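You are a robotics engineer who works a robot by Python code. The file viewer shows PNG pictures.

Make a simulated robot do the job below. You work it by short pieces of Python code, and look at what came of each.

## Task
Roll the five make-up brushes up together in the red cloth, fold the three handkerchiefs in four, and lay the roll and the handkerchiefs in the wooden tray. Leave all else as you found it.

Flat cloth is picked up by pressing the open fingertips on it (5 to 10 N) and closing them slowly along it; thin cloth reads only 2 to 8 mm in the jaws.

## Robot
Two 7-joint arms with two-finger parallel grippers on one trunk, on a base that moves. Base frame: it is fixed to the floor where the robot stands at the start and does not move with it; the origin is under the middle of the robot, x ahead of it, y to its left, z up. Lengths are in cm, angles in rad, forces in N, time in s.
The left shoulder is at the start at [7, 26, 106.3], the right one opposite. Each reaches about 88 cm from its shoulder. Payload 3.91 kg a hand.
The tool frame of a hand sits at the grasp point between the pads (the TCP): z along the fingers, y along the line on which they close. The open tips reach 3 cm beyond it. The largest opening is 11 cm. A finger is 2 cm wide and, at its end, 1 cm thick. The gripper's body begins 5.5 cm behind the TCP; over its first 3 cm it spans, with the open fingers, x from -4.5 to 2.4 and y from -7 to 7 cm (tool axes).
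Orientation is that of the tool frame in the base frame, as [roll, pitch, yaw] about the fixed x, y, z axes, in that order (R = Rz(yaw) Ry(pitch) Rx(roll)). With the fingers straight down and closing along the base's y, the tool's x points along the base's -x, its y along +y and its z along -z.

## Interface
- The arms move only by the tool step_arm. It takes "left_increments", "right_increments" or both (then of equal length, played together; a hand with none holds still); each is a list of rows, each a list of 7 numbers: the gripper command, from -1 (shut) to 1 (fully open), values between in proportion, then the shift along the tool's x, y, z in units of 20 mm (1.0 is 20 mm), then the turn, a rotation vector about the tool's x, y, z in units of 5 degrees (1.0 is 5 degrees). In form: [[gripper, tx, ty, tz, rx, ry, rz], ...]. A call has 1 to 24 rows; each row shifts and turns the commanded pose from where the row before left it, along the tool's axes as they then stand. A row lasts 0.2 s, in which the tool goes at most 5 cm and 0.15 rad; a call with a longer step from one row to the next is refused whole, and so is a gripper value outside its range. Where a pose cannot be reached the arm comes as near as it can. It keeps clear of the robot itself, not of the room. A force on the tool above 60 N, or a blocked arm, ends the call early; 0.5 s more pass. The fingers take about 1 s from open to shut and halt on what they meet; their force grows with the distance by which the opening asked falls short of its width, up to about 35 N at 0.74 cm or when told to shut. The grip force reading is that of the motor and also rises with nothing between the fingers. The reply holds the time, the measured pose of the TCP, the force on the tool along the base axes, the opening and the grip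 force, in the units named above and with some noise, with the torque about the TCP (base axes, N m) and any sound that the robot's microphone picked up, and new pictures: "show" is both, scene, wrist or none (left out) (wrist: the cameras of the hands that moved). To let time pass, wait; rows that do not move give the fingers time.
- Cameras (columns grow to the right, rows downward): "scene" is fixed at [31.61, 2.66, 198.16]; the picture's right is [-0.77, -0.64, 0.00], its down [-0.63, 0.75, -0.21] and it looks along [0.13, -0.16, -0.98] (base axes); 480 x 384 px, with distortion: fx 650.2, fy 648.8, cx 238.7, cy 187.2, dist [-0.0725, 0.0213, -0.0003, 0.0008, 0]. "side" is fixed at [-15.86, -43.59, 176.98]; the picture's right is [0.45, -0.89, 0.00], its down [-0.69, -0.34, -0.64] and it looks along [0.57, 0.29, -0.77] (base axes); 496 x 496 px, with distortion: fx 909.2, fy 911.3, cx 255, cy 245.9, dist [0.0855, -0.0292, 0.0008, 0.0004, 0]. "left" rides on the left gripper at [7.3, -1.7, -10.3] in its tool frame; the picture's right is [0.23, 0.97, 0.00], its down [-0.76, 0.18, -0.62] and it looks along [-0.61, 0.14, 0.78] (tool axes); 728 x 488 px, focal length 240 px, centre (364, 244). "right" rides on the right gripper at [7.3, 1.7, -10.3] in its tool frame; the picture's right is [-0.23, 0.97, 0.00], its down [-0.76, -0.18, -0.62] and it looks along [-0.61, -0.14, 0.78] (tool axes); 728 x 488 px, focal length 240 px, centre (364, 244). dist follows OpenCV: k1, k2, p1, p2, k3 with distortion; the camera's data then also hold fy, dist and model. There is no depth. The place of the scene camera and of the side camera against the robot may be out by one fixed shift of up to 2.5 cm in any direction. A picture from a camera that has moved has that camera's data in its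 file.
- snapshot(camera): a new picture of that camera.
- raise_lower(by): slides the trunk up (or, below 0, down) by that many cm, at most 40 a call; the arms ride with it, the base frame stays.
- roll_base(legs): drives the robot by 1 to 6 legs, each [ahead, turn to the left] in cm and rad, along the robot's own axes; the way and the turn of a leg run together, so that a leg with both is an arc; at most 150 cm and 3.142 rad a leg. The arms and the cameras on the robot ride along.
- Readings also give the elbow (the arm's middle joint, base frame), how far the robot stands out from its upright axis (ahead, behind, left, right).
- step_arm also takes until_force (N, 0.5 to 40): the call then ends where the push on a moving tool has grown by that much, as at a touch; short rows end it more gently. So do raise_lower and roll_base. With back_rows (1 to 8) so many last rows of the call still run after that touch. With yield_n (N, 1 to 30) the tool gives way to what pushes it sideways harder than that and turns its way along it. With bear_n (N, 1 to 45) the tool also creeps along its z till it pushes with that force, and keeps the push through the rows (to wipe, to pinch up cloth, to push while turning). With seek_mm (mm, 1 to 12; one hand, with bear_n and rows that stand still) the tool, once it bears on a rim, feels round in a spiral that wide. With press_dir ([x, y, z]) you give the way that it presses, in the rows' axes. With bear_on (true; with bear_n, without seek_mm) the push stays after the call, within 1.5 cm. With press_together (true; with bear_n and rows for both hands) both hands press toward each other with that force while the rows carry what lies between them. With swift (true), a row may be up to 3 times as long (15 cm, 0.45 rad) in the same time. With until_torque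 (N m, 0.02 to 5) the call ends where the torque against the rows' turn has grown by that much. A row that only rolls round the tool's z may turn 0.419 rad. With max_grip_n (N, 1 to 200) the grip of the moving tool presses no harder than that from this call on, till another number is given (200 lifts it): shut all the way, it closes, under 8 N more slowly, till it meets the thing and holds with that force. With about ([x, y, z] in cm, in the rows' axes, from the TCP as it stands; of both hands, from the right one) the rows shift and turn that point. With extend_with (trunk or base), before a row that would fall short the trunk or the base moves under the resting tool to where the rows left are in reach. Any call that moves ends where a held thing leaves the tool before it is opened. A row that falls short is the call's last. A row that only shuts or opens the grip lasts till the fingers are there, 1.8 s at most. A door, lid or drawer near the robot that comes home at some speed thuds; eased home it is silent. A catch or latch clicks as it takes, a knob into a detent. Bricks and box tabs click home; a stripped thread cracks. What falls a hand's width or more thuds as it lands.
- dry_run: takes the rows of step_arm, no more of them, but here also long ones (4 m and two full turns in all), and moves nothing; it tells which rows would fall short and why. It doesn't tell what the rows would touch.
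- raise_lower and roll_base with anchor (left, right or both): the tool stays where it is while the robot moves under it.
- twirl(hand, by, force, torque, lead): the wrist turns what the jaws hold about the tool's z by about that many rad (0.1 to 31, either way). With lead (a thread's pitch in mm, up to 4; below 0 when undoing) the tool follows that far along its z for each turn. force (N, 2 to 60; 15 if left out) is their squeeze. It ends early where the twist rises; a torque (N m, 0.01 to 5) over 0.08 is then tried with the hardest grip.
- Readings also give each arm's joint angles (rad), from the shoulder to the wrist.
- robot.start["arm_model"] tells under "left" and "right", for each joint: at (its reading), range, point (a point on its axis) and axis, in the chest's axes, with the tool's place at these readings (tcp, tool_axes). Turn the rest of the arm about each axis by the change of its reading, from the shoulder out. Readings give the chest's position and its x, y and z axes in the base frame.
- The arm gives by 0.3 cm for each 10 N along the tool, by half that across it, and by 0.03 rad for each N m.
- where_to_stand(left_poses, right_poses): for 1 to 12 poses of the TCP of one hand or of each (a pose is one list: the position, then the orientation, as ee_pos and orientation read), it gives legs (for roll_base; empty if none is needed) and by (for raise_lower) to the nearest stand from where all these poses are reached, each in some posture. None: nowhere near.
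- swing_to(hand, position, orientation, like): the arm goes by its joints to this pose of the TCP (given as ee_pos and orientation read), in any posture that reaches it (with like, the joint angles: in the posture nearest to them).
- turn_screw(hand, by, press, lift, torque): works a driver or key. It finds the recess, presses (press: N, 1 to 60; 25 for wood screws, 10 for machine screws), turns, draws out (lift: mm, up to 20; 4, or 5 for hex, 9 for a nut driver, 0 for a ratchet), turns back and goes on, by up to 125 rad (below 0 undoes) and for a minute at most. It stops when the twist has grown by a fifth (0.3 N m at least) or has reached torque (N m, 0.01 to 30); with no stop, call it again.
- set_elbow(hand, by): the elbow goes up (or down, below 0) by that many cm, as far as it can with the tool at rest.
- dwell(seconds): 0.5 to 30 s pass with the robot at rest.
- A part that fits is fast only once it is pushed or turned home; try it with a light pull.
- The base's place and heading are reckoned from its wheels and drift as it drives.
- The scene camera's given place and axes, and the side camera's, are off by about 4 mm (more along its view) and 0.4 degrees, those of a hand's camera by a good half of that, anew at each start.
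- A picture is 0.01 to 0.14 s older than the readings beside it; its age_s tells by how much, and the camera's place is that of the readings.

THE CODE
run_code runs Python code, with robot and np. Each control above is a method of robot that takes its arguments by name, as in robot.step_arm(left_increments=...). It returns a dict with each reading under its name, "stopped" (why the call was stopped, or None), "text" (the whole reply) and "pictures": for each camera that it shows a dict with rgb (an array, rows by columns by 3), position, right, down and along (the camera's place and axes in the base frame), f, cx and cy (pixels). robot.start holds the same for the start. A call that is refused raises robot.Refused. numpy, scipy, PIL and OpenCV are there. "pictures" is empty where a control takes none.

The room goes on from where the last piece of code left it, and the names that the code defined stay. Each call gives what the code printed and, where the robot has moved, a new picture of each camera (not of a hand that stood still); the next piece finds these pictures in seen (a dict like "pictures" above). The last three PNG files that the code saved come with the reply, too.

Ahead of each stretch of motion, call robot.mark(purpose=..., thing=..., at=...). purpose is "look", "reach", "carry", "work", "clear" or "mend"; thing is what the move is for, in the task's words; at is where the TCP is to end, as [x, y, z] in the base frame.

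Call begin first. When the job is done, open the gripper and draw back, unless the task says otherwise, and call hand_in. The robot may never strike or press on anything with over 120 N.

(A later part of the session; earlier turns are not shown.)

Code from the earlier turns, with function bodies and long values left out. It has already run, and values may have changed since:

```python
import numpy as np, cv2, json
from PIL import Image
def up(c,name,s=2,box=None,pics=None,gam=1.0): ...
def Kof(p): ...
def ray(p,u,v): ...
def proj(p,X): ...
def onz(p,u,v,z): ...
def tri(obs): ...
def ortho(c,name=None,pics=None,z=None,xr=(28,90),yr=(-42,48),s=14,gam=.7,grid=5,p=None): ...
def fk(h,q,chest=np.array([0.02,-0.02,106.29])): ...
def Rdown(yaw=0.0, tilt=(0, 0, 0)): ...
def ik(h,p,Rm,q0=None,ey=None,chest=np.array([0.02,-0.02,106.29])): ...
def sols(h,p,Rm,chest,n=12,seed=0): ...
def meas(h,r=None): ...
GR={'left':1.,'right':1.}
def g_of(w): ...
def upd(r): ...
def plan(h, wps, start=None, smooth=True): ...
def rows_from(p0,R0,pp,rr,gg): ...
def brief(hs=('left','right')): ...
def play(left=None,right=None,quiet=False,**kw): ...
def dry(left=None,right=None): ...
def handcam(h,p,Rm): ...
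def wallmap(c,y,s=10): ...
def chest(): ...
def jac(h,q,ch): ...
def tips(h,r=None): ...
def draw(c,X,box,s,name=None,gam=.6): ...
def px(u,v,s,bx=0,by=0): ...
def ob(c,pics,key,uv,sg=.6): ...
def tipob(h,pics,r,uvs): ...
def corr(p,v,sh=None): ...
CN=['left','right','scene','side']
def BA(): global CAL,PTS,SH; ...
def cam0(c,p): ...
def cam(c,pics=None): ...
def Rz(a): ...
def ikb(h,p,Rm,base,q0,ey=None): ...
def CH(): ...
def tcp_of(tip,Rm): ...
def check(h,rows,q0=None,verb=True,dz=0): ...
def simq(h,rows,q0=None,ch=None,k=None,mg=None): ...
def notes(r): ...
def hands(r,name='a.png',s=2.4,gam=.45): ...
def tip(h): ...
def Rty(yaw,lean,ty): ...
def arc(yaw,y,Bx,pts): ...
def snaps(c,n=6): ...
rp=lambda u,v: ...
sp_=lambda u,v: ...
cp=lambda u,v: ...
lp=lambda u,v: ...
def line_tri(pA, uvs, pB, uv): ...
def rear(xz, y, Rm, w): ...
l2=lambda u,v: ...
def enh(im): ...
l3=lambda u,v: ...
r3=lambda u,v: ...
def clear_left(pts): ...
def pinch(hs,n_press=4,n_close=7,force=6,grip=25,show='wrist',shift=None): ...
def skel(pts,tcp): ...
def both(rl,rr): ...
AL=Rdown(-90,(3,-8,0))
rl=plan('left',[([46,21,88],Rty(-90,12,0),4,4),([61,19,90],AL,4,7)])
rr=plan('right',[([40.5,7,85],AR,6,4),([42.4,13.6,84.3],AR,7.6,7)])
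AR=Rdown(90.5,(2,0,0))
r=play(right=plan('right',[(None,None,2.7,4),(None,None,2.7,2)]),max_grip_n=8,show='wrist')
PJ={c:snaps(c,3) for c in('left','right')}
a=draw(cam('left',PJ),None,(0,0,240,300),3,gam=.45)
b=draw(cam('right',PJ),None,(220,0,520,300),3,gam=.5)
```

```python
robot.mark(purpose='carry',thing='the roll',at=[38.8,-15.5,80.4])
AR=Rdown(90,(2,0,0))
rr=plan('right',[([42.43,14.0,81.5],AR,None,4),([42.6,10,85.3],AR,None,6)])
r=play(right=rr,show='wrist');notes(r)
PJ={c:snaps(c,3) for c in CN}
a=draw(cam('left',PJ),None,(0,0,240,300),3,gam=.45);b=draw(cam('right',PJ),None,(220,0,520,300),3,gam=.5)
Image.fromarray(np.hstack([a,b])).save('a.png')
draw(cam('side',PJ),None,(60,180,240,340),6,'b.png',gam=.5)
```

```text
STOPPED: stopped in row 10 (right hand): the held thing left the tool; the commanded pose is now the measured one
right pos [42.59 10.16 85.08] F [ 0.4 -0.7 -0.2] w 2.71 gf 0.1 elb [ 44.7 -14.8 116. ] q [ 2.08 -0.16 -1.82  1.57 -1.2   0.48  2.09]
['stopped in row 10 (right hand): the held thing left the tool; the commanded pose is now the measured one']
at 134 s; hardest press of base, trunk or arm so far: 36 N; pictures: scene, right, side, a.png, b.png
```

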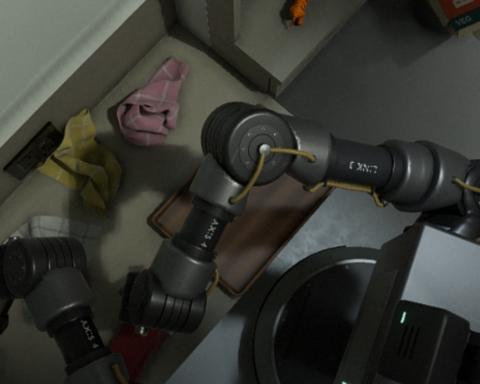

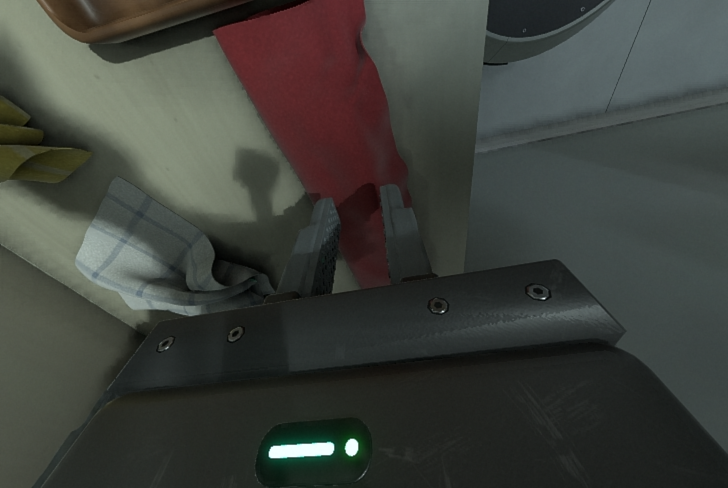

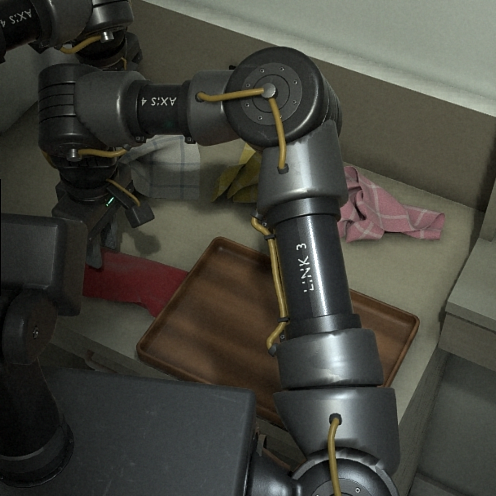

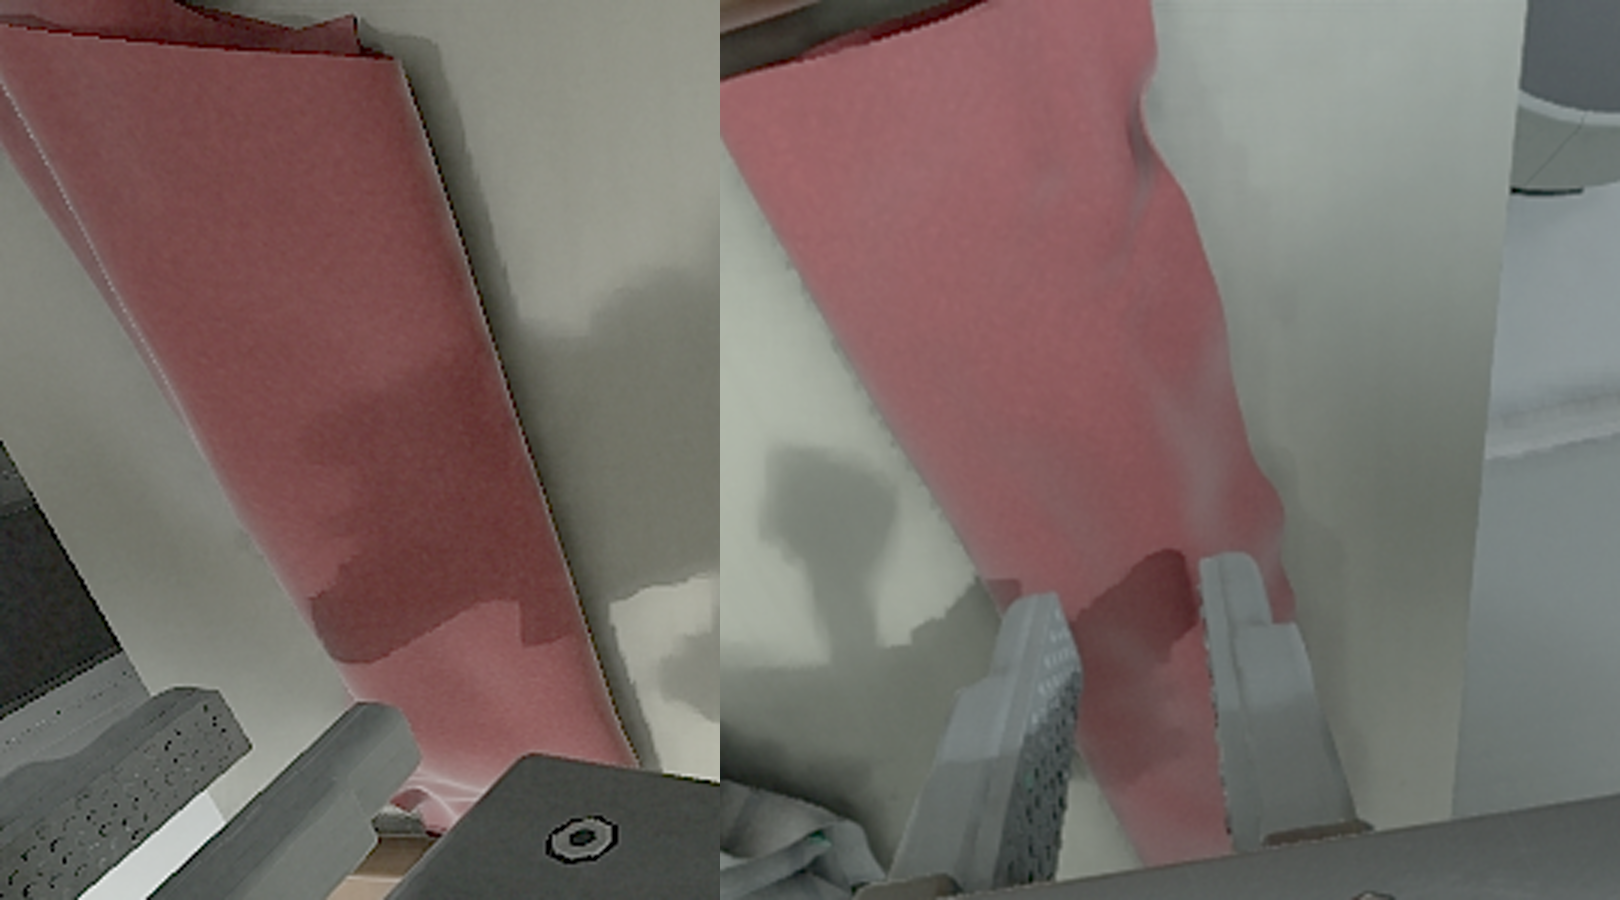

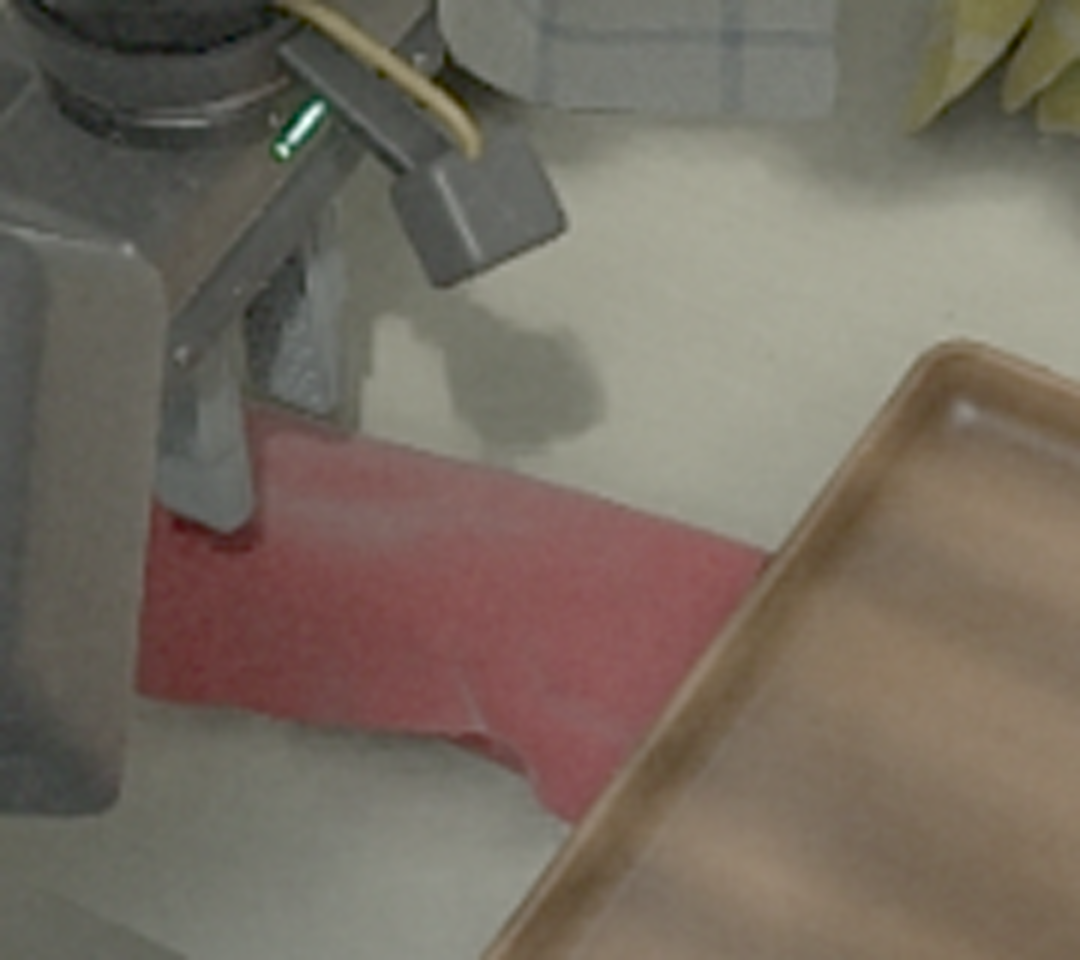

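```python
a=ortho('right',None,PJ,z=77.2,xr=(33,52),yr=(-3,30),s=36,grid=1,gam=.5)
b=ortho('left',None,PJ,z=77.2,xr=(33,52),yr=(-3,30),s=36,grid=1,gam=.45)
Image.fromarray(np.vstack([a,b])).save('a.png')
draw(cam('left',PJ),None,(0,0,260,280),5,'b.png',gam=.45)
print(r['text'][-400:])
```

```text
down, up): [-49.8, 44.2]
robot x, y, heading: [1.68, -11.9, 0.328]
stands out: [71.0, 28.0, 33.0, 33.0]
chest position: [1.7, -11.73, 98.8]
chest axes: [[0.9453, 0.3263, -0.0002], [-0.3263, 0.9453, 0.0003], [0.0003, -0.0002, 1.0]]
hardest press of base, trunk or arm so far: 36 N
stops so far: 1
stopped in row 10 (right hand): the held thing left the tool; the commanded pose is now the measured one
at 134 s; hardest press of base, trunk or arm so far: 36 N; pictures: a.png, b.png
```

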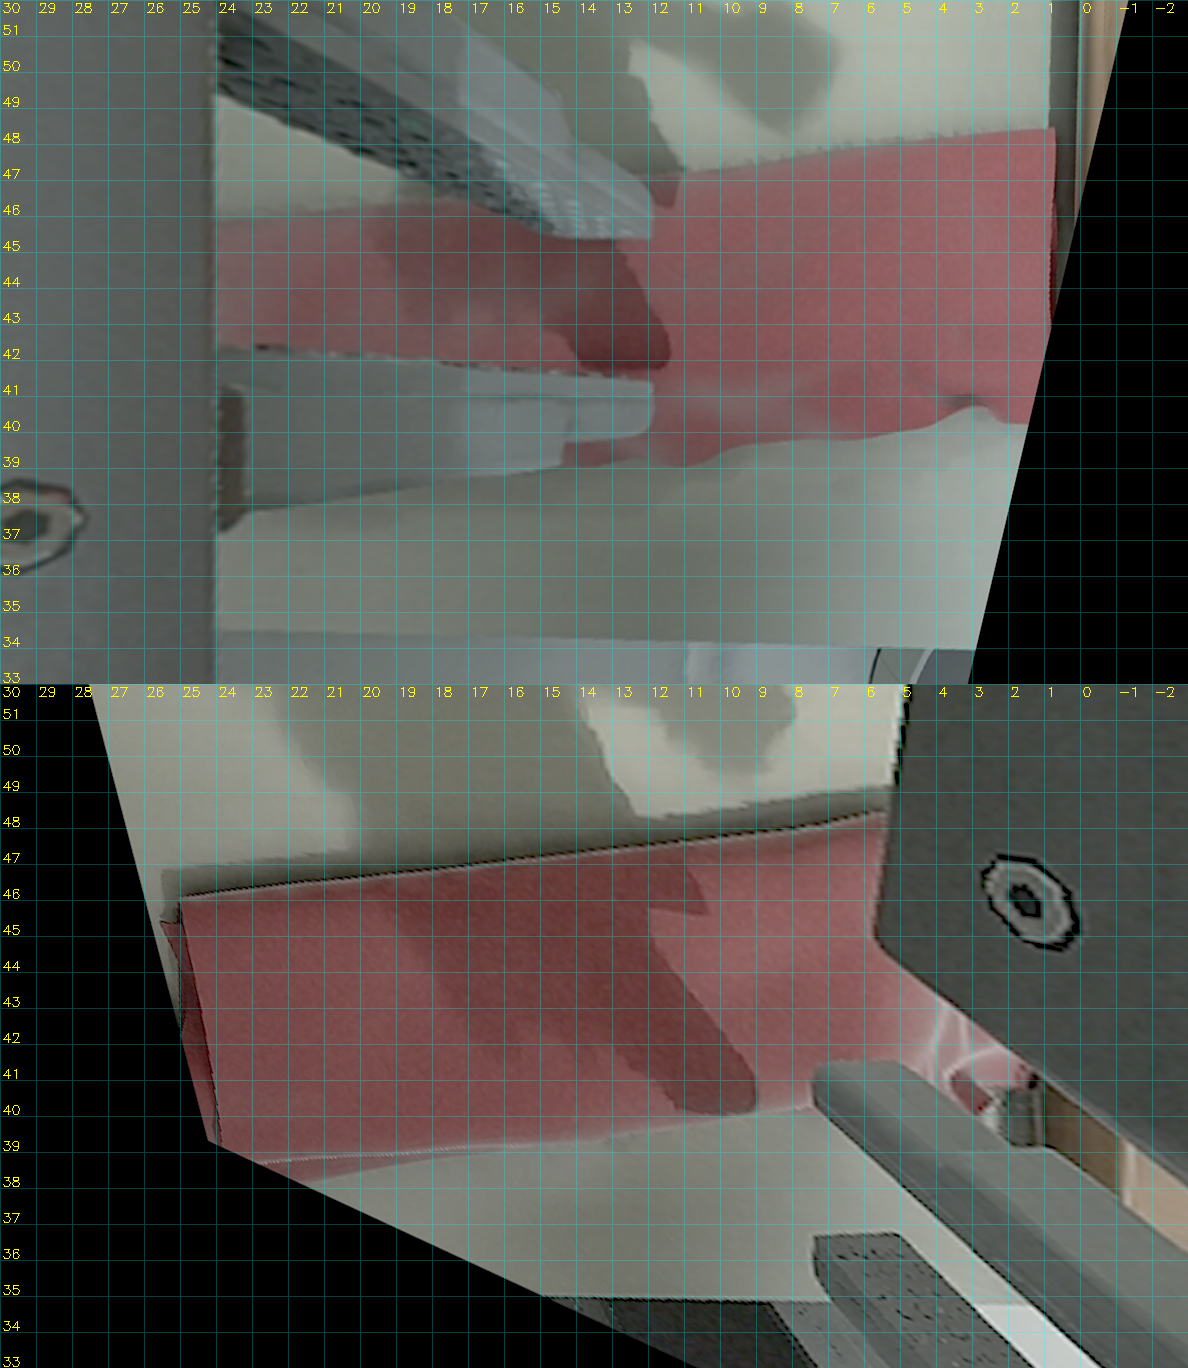

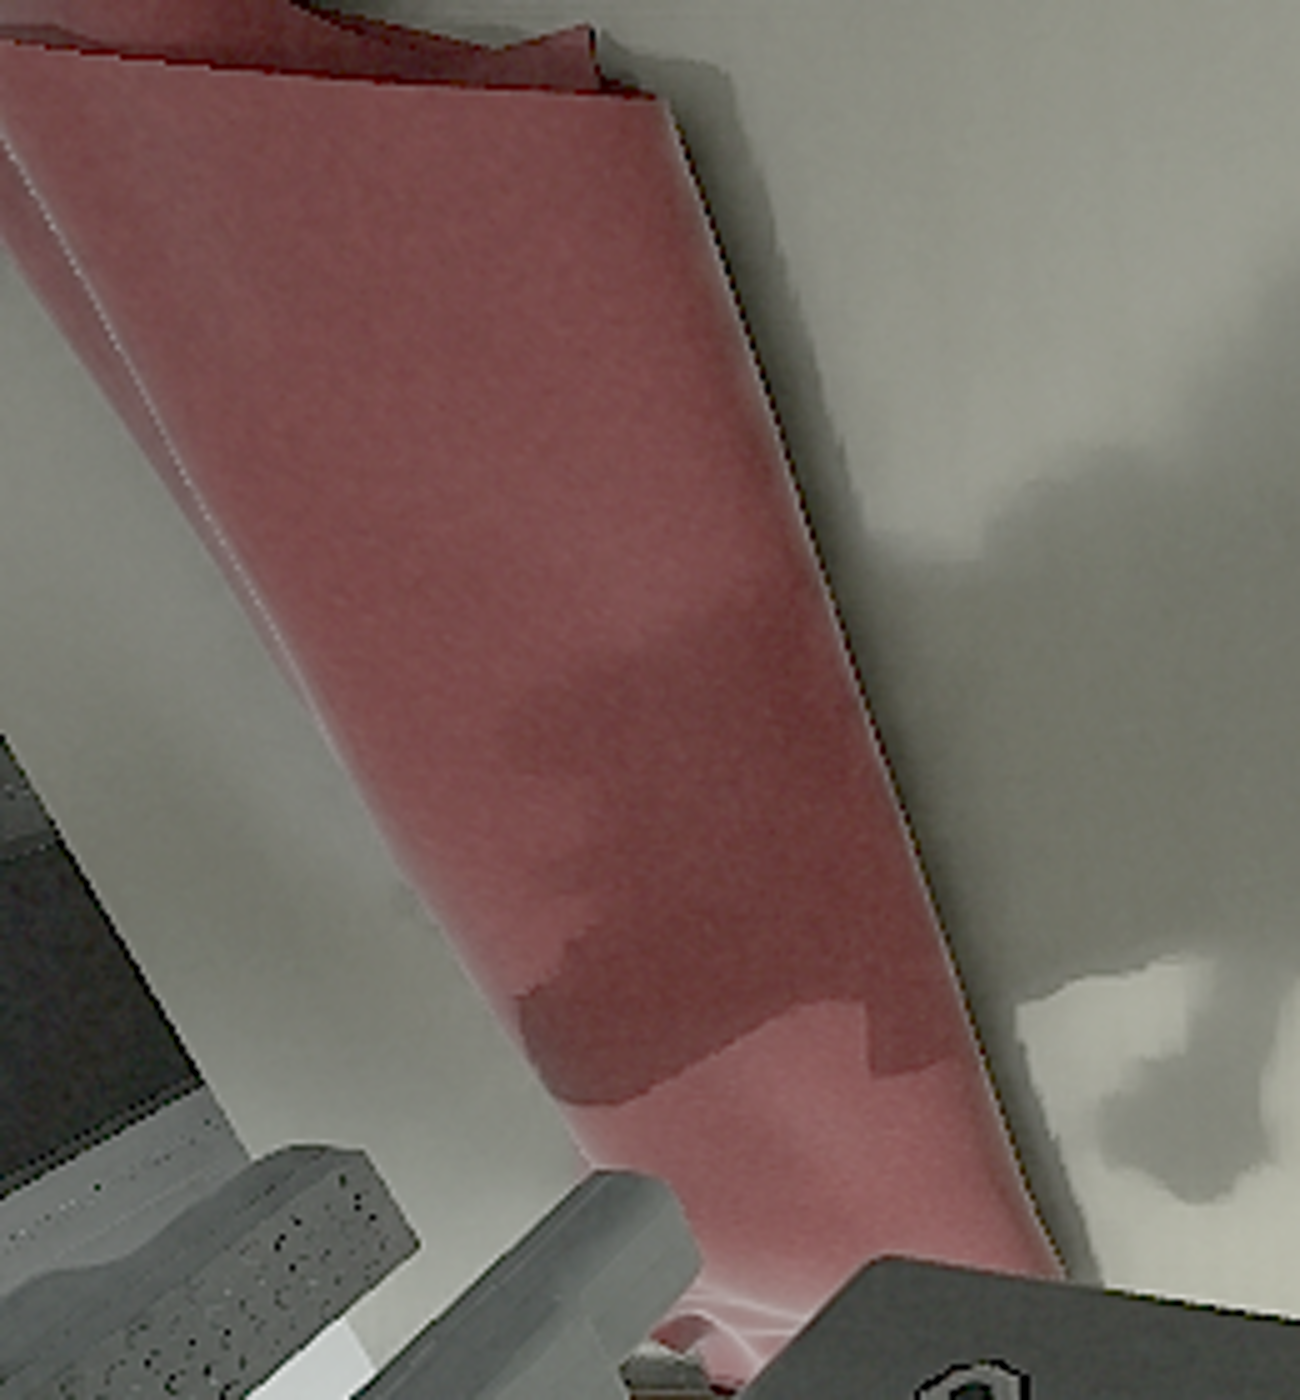

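```python
AR=Rdown(95.5,(1,0,0));ax=np.array([.995,.096,0])
c0=np.array([43.95,13.3,0])
robot.mark(purpose='mend',thing='the slumped roll (heap the brushes again)',at=[42.5,13.1,79.6])
rr=plan('right',[(tcp_of(c0+[0,0,80.8],AR),AR,8.3,4),(tcp_of(c0+[0,0,76.6],AR),AR,8.3,5)])
r=play(right=rr,until_force=4,max_grip_n=10,show='wrist');notes(r)
a=draw(cam('right',r['pictures']),None,(180,0,520,300),2.5,gam=.5)
p,_=meas('right')
rr=plan('right',[(p-ax*1.5,None,5.3,9),(None,None,5.3,1)],smooth=False)
r=play(right=rr,max_grip_n=10,show='wrist');notes(r)
PJ={c:snaps(c,3) for c in('left','right')}
b=draw(cam('right',PJ),None,(180,0,520,300),2.5,gam=.5)
Image.fromarray(np.hstack([a,b])).save('a.png');draw(cam('left',PJ),None,(0,0,260,280),4,'b.png',gam=.45)
```

```text
right pos [43.93 13.31 79.61] F [ 0.4 -0.3 -0.1] w 8.32 gf 0.2 elb [ 43.8 -10.9 112.1] q [ 1.98 -0.27 -1.93  1.39 -1.16  0.46  1.93]
right pos [42.43 13.11 79.59] F [ 0.5 -1.   0.3] w 5.94 gf 6.4 elb [ 43.8 -10.9 112.1] q [ 1.98 -0.27 -1.9   1.44 -1.17  0.44  1.98]
at 143 s; hardest press of base, trunk or arm so far: 36 N; pictures: scene, right, side, a.png, b.png
```

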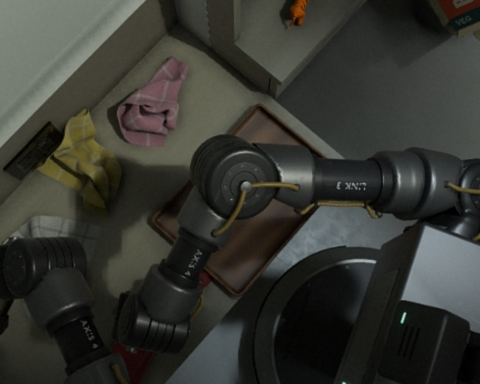

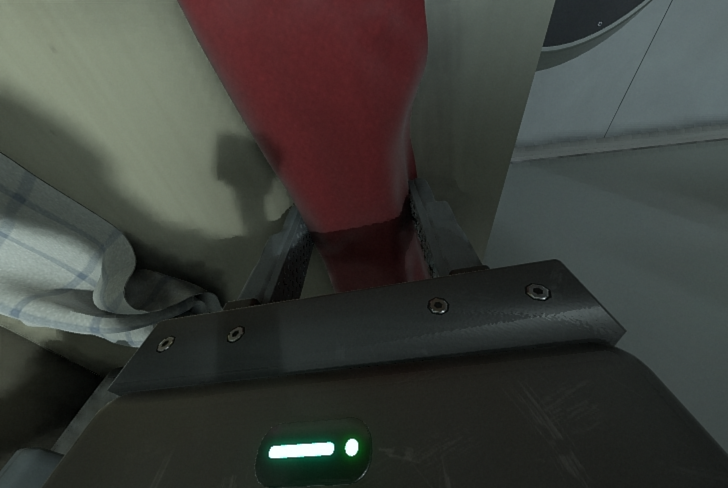

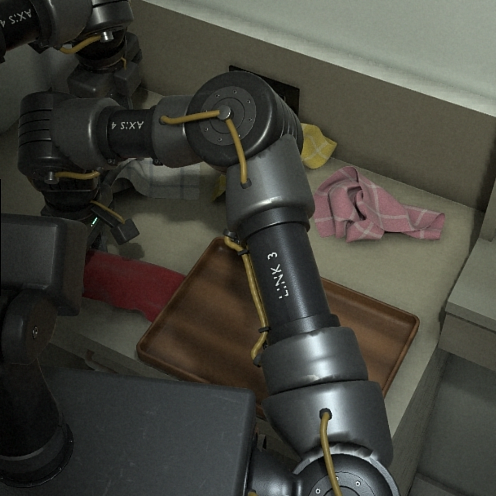

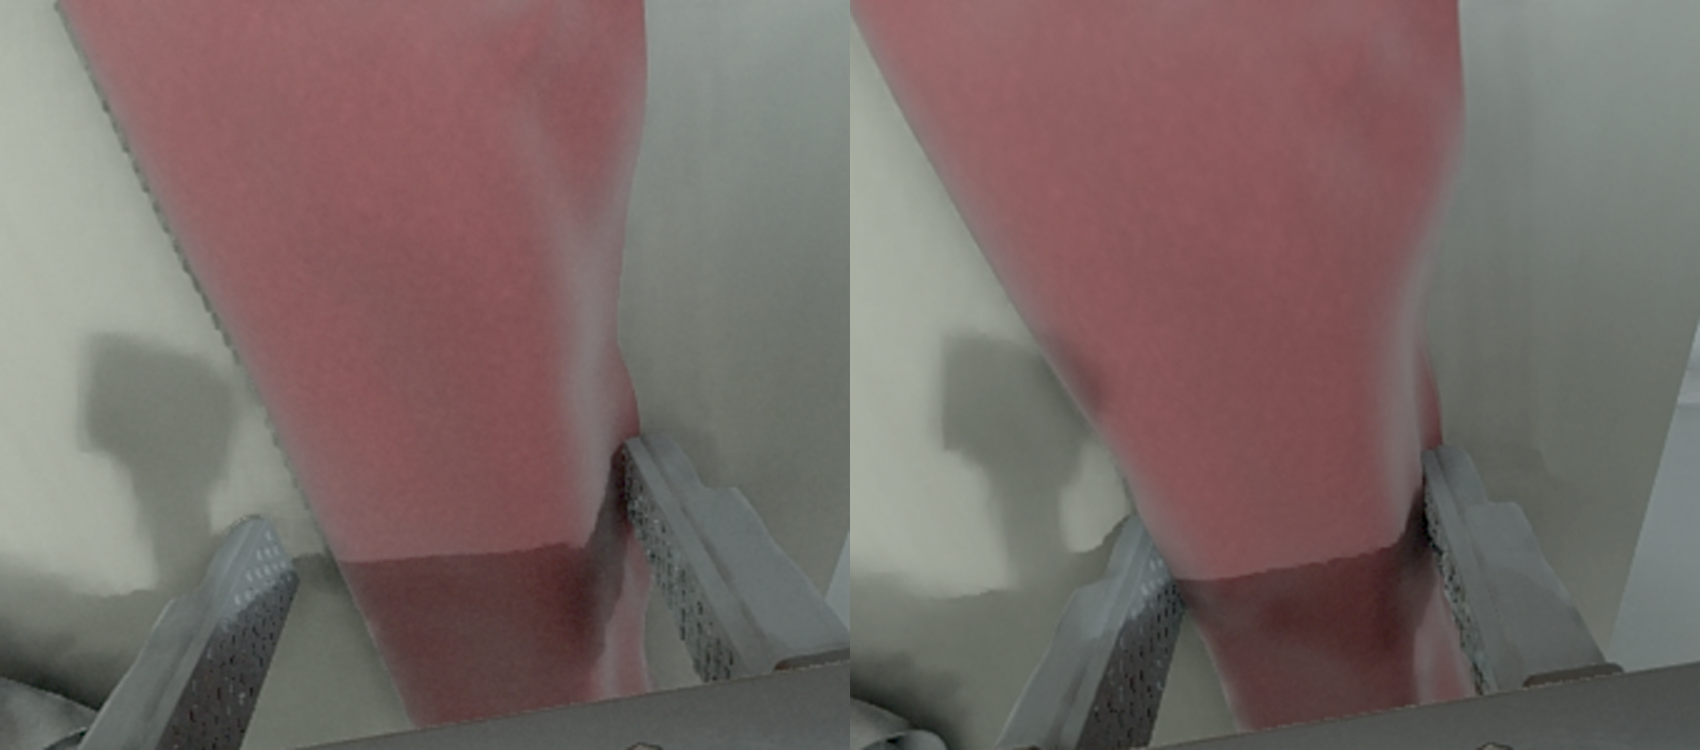

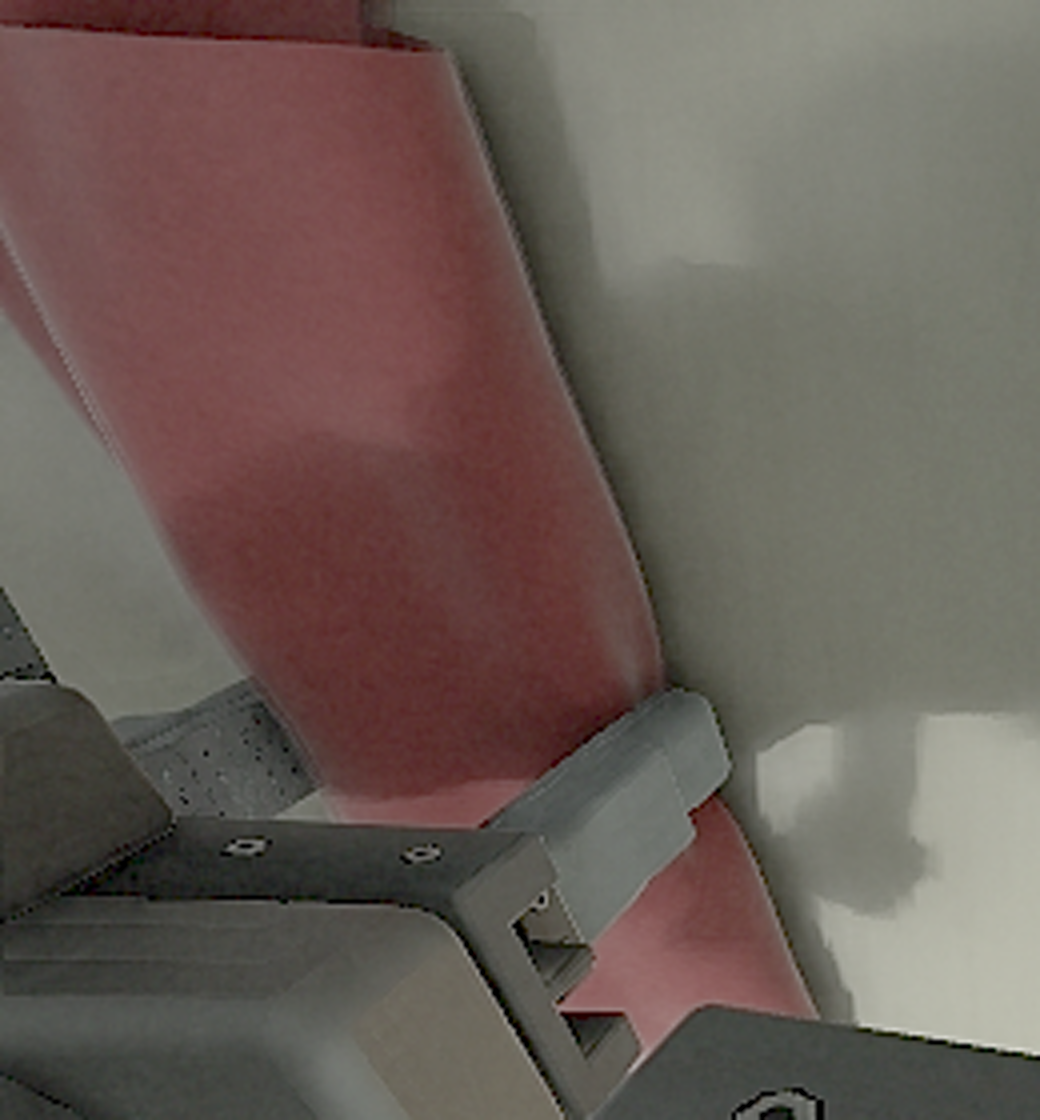

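```python
r=play(right=plan('right',[(None,None,5.0,2),(None,None,5.0,4)]),max_grip_n=22,show='wrist');notes(r)
PJ={c:snaps(c,3) for c in('left','right','side')}
b=draw(cam('right',PJ),None,(180,0,520,300),3,gam=.5)
Image.fromarray(np.hstack([draw(cam('left',PJ),None,(0,0,260,300),3,gam=.45),b])).save('a.png')
```

```text
STOPPED: stopped in row 6 (right hand): the held thing left the tool; the commanded pose is now the measured one
right pos [42.37 13.14 79.6 ] F [ 0.4 -0.3 -0.3] w 4.79 gf 0.2 elb [ 43.9 -11.  112.1] q [ 1.98 -0.27 -1.89  1.44 -1.17  0.44  1.98]
['stopped in row 6 (right hand): the held thing left the tool; the commanded pose is now the measured one']
at 151 s; hardest press of base, trunk or arm so far: 36 N; pictures: scene, right, side, a.png
```

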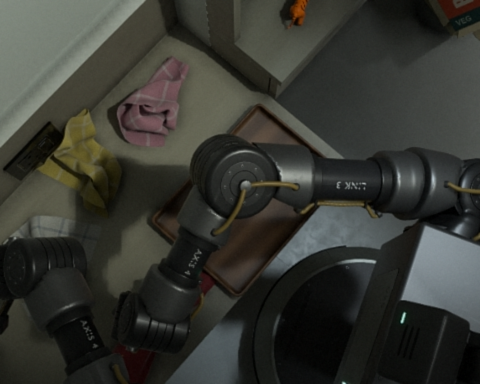

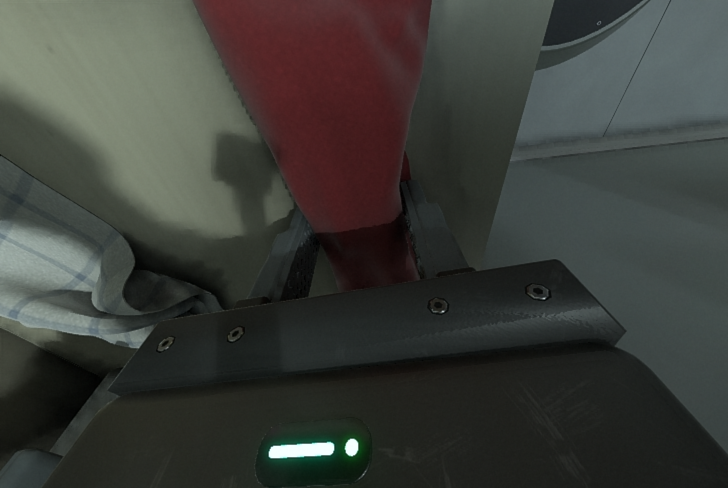

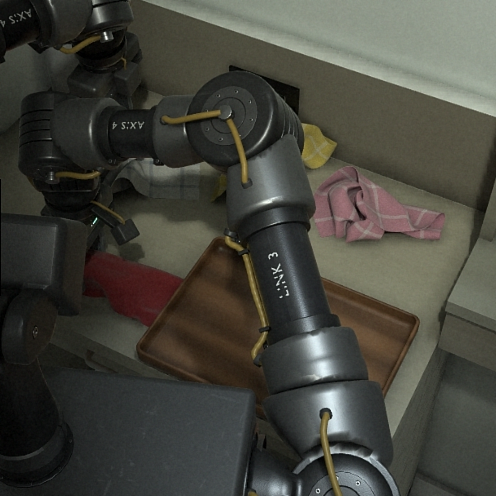

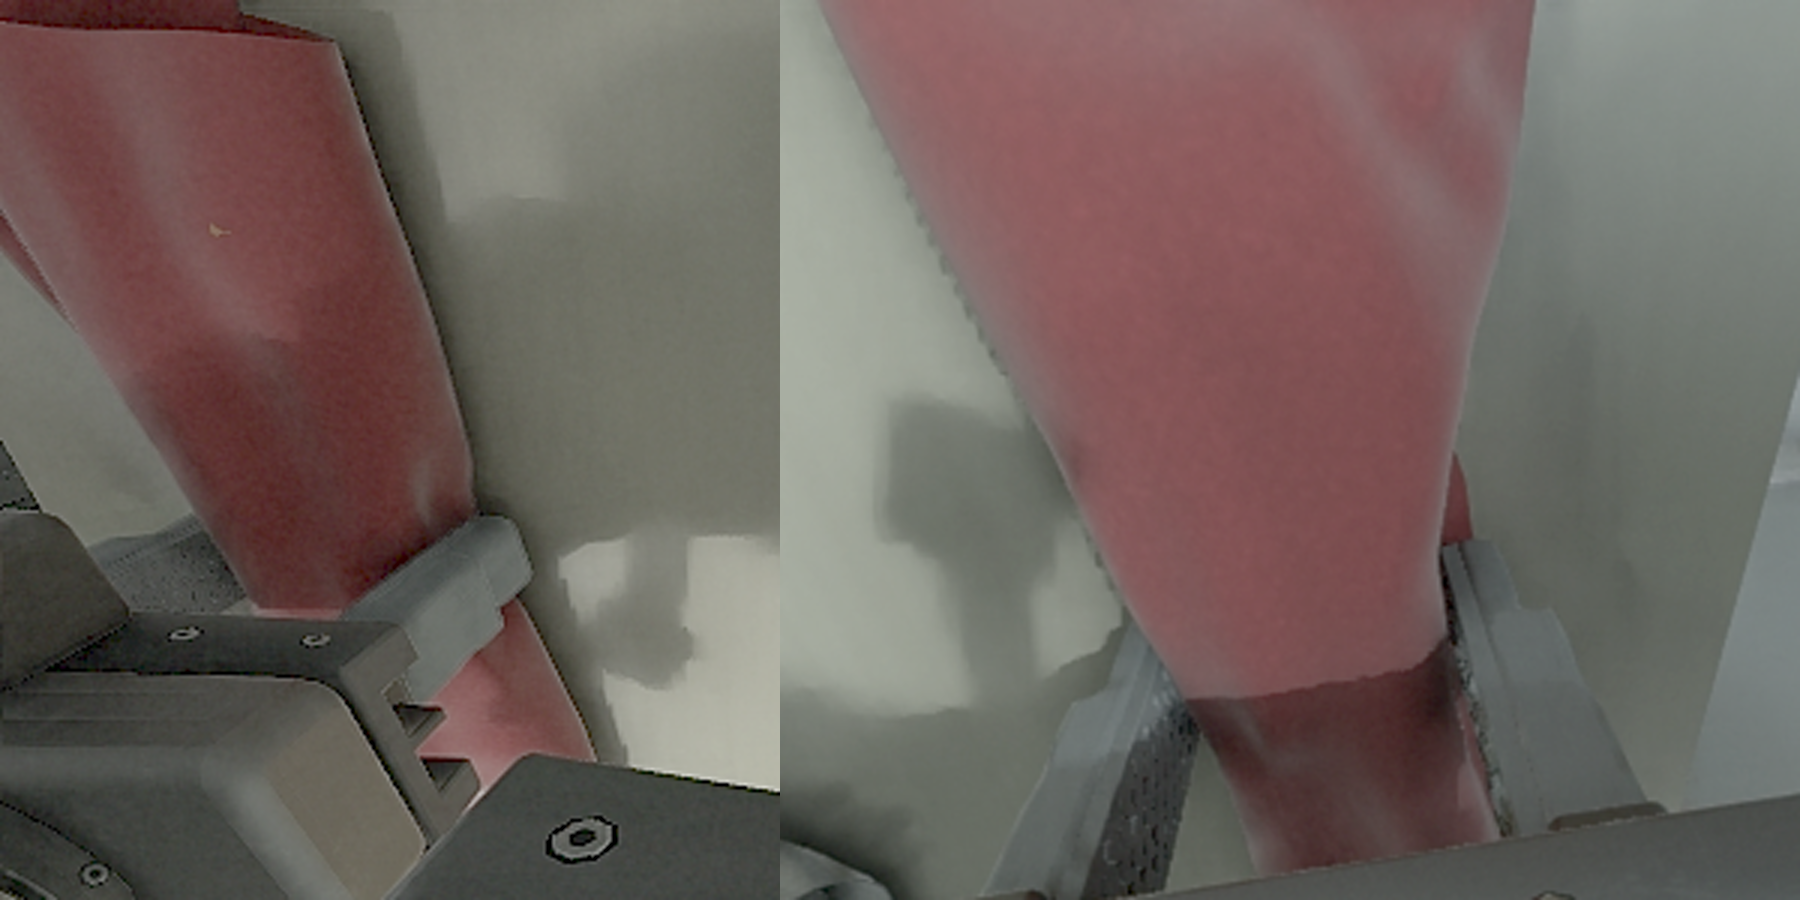

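```python
p,_=meas('right')
robot.mark(purpose='clear',thing='the roll',at=[42.8,10,86.5])
rr=plan('right',[(p+[0,0,.1],None,6.0,3),(p+[0,0,4],None,6.4,3),([42.8,10,86.5],None,7,3)])
r=play(right=rr,show='wrist');notes(r)
PK={c:snaps(c,5) for c in CN}
a=ortho('right',None,PK,z=77.6,xr=(35,52),yr=(-3,30),s=36,grid=1,gam=.5)
b=ortho('left',None,PK,z=77.6,xr=(35,52),yr=(-3,30),s=36,grid=1,gam=.45)
Image.fromarray(np.vstack([a,b])).save('a.png')
a=enh(draw(cam('left',PK),None,(0,0,240,280),3.5,gam=.45));b=enh(draw(cam('right',PK),None,(190,0,450,280),3.5,gam=.5))
Image.fromarray(np.hstack([a,b])).save('b.png')
a=enh(draw(cam('side',PK),None,(70,230,190,340),7,gam=.5));b=enh(draw(cam('scene',PK),None,(90,274,210,384),7,gam=.45))
Image.fromarray(np.hstack([a,b])).save('c.png')
```

```text
right pos [42.79 10.   86.5 ] F [ 0.1 -0.4 -0.2] w 6.83 gf 0.0 elb [ 44.3 -14.8 116.6] q [ 2.09 -0.16 -1.8   1.54 -1.25  0.52  1.97]
at 153 s; hardest press of base, trunk or arm so far: 36 N; pictures: scene, right, side, a.png, b.png, c.png
```

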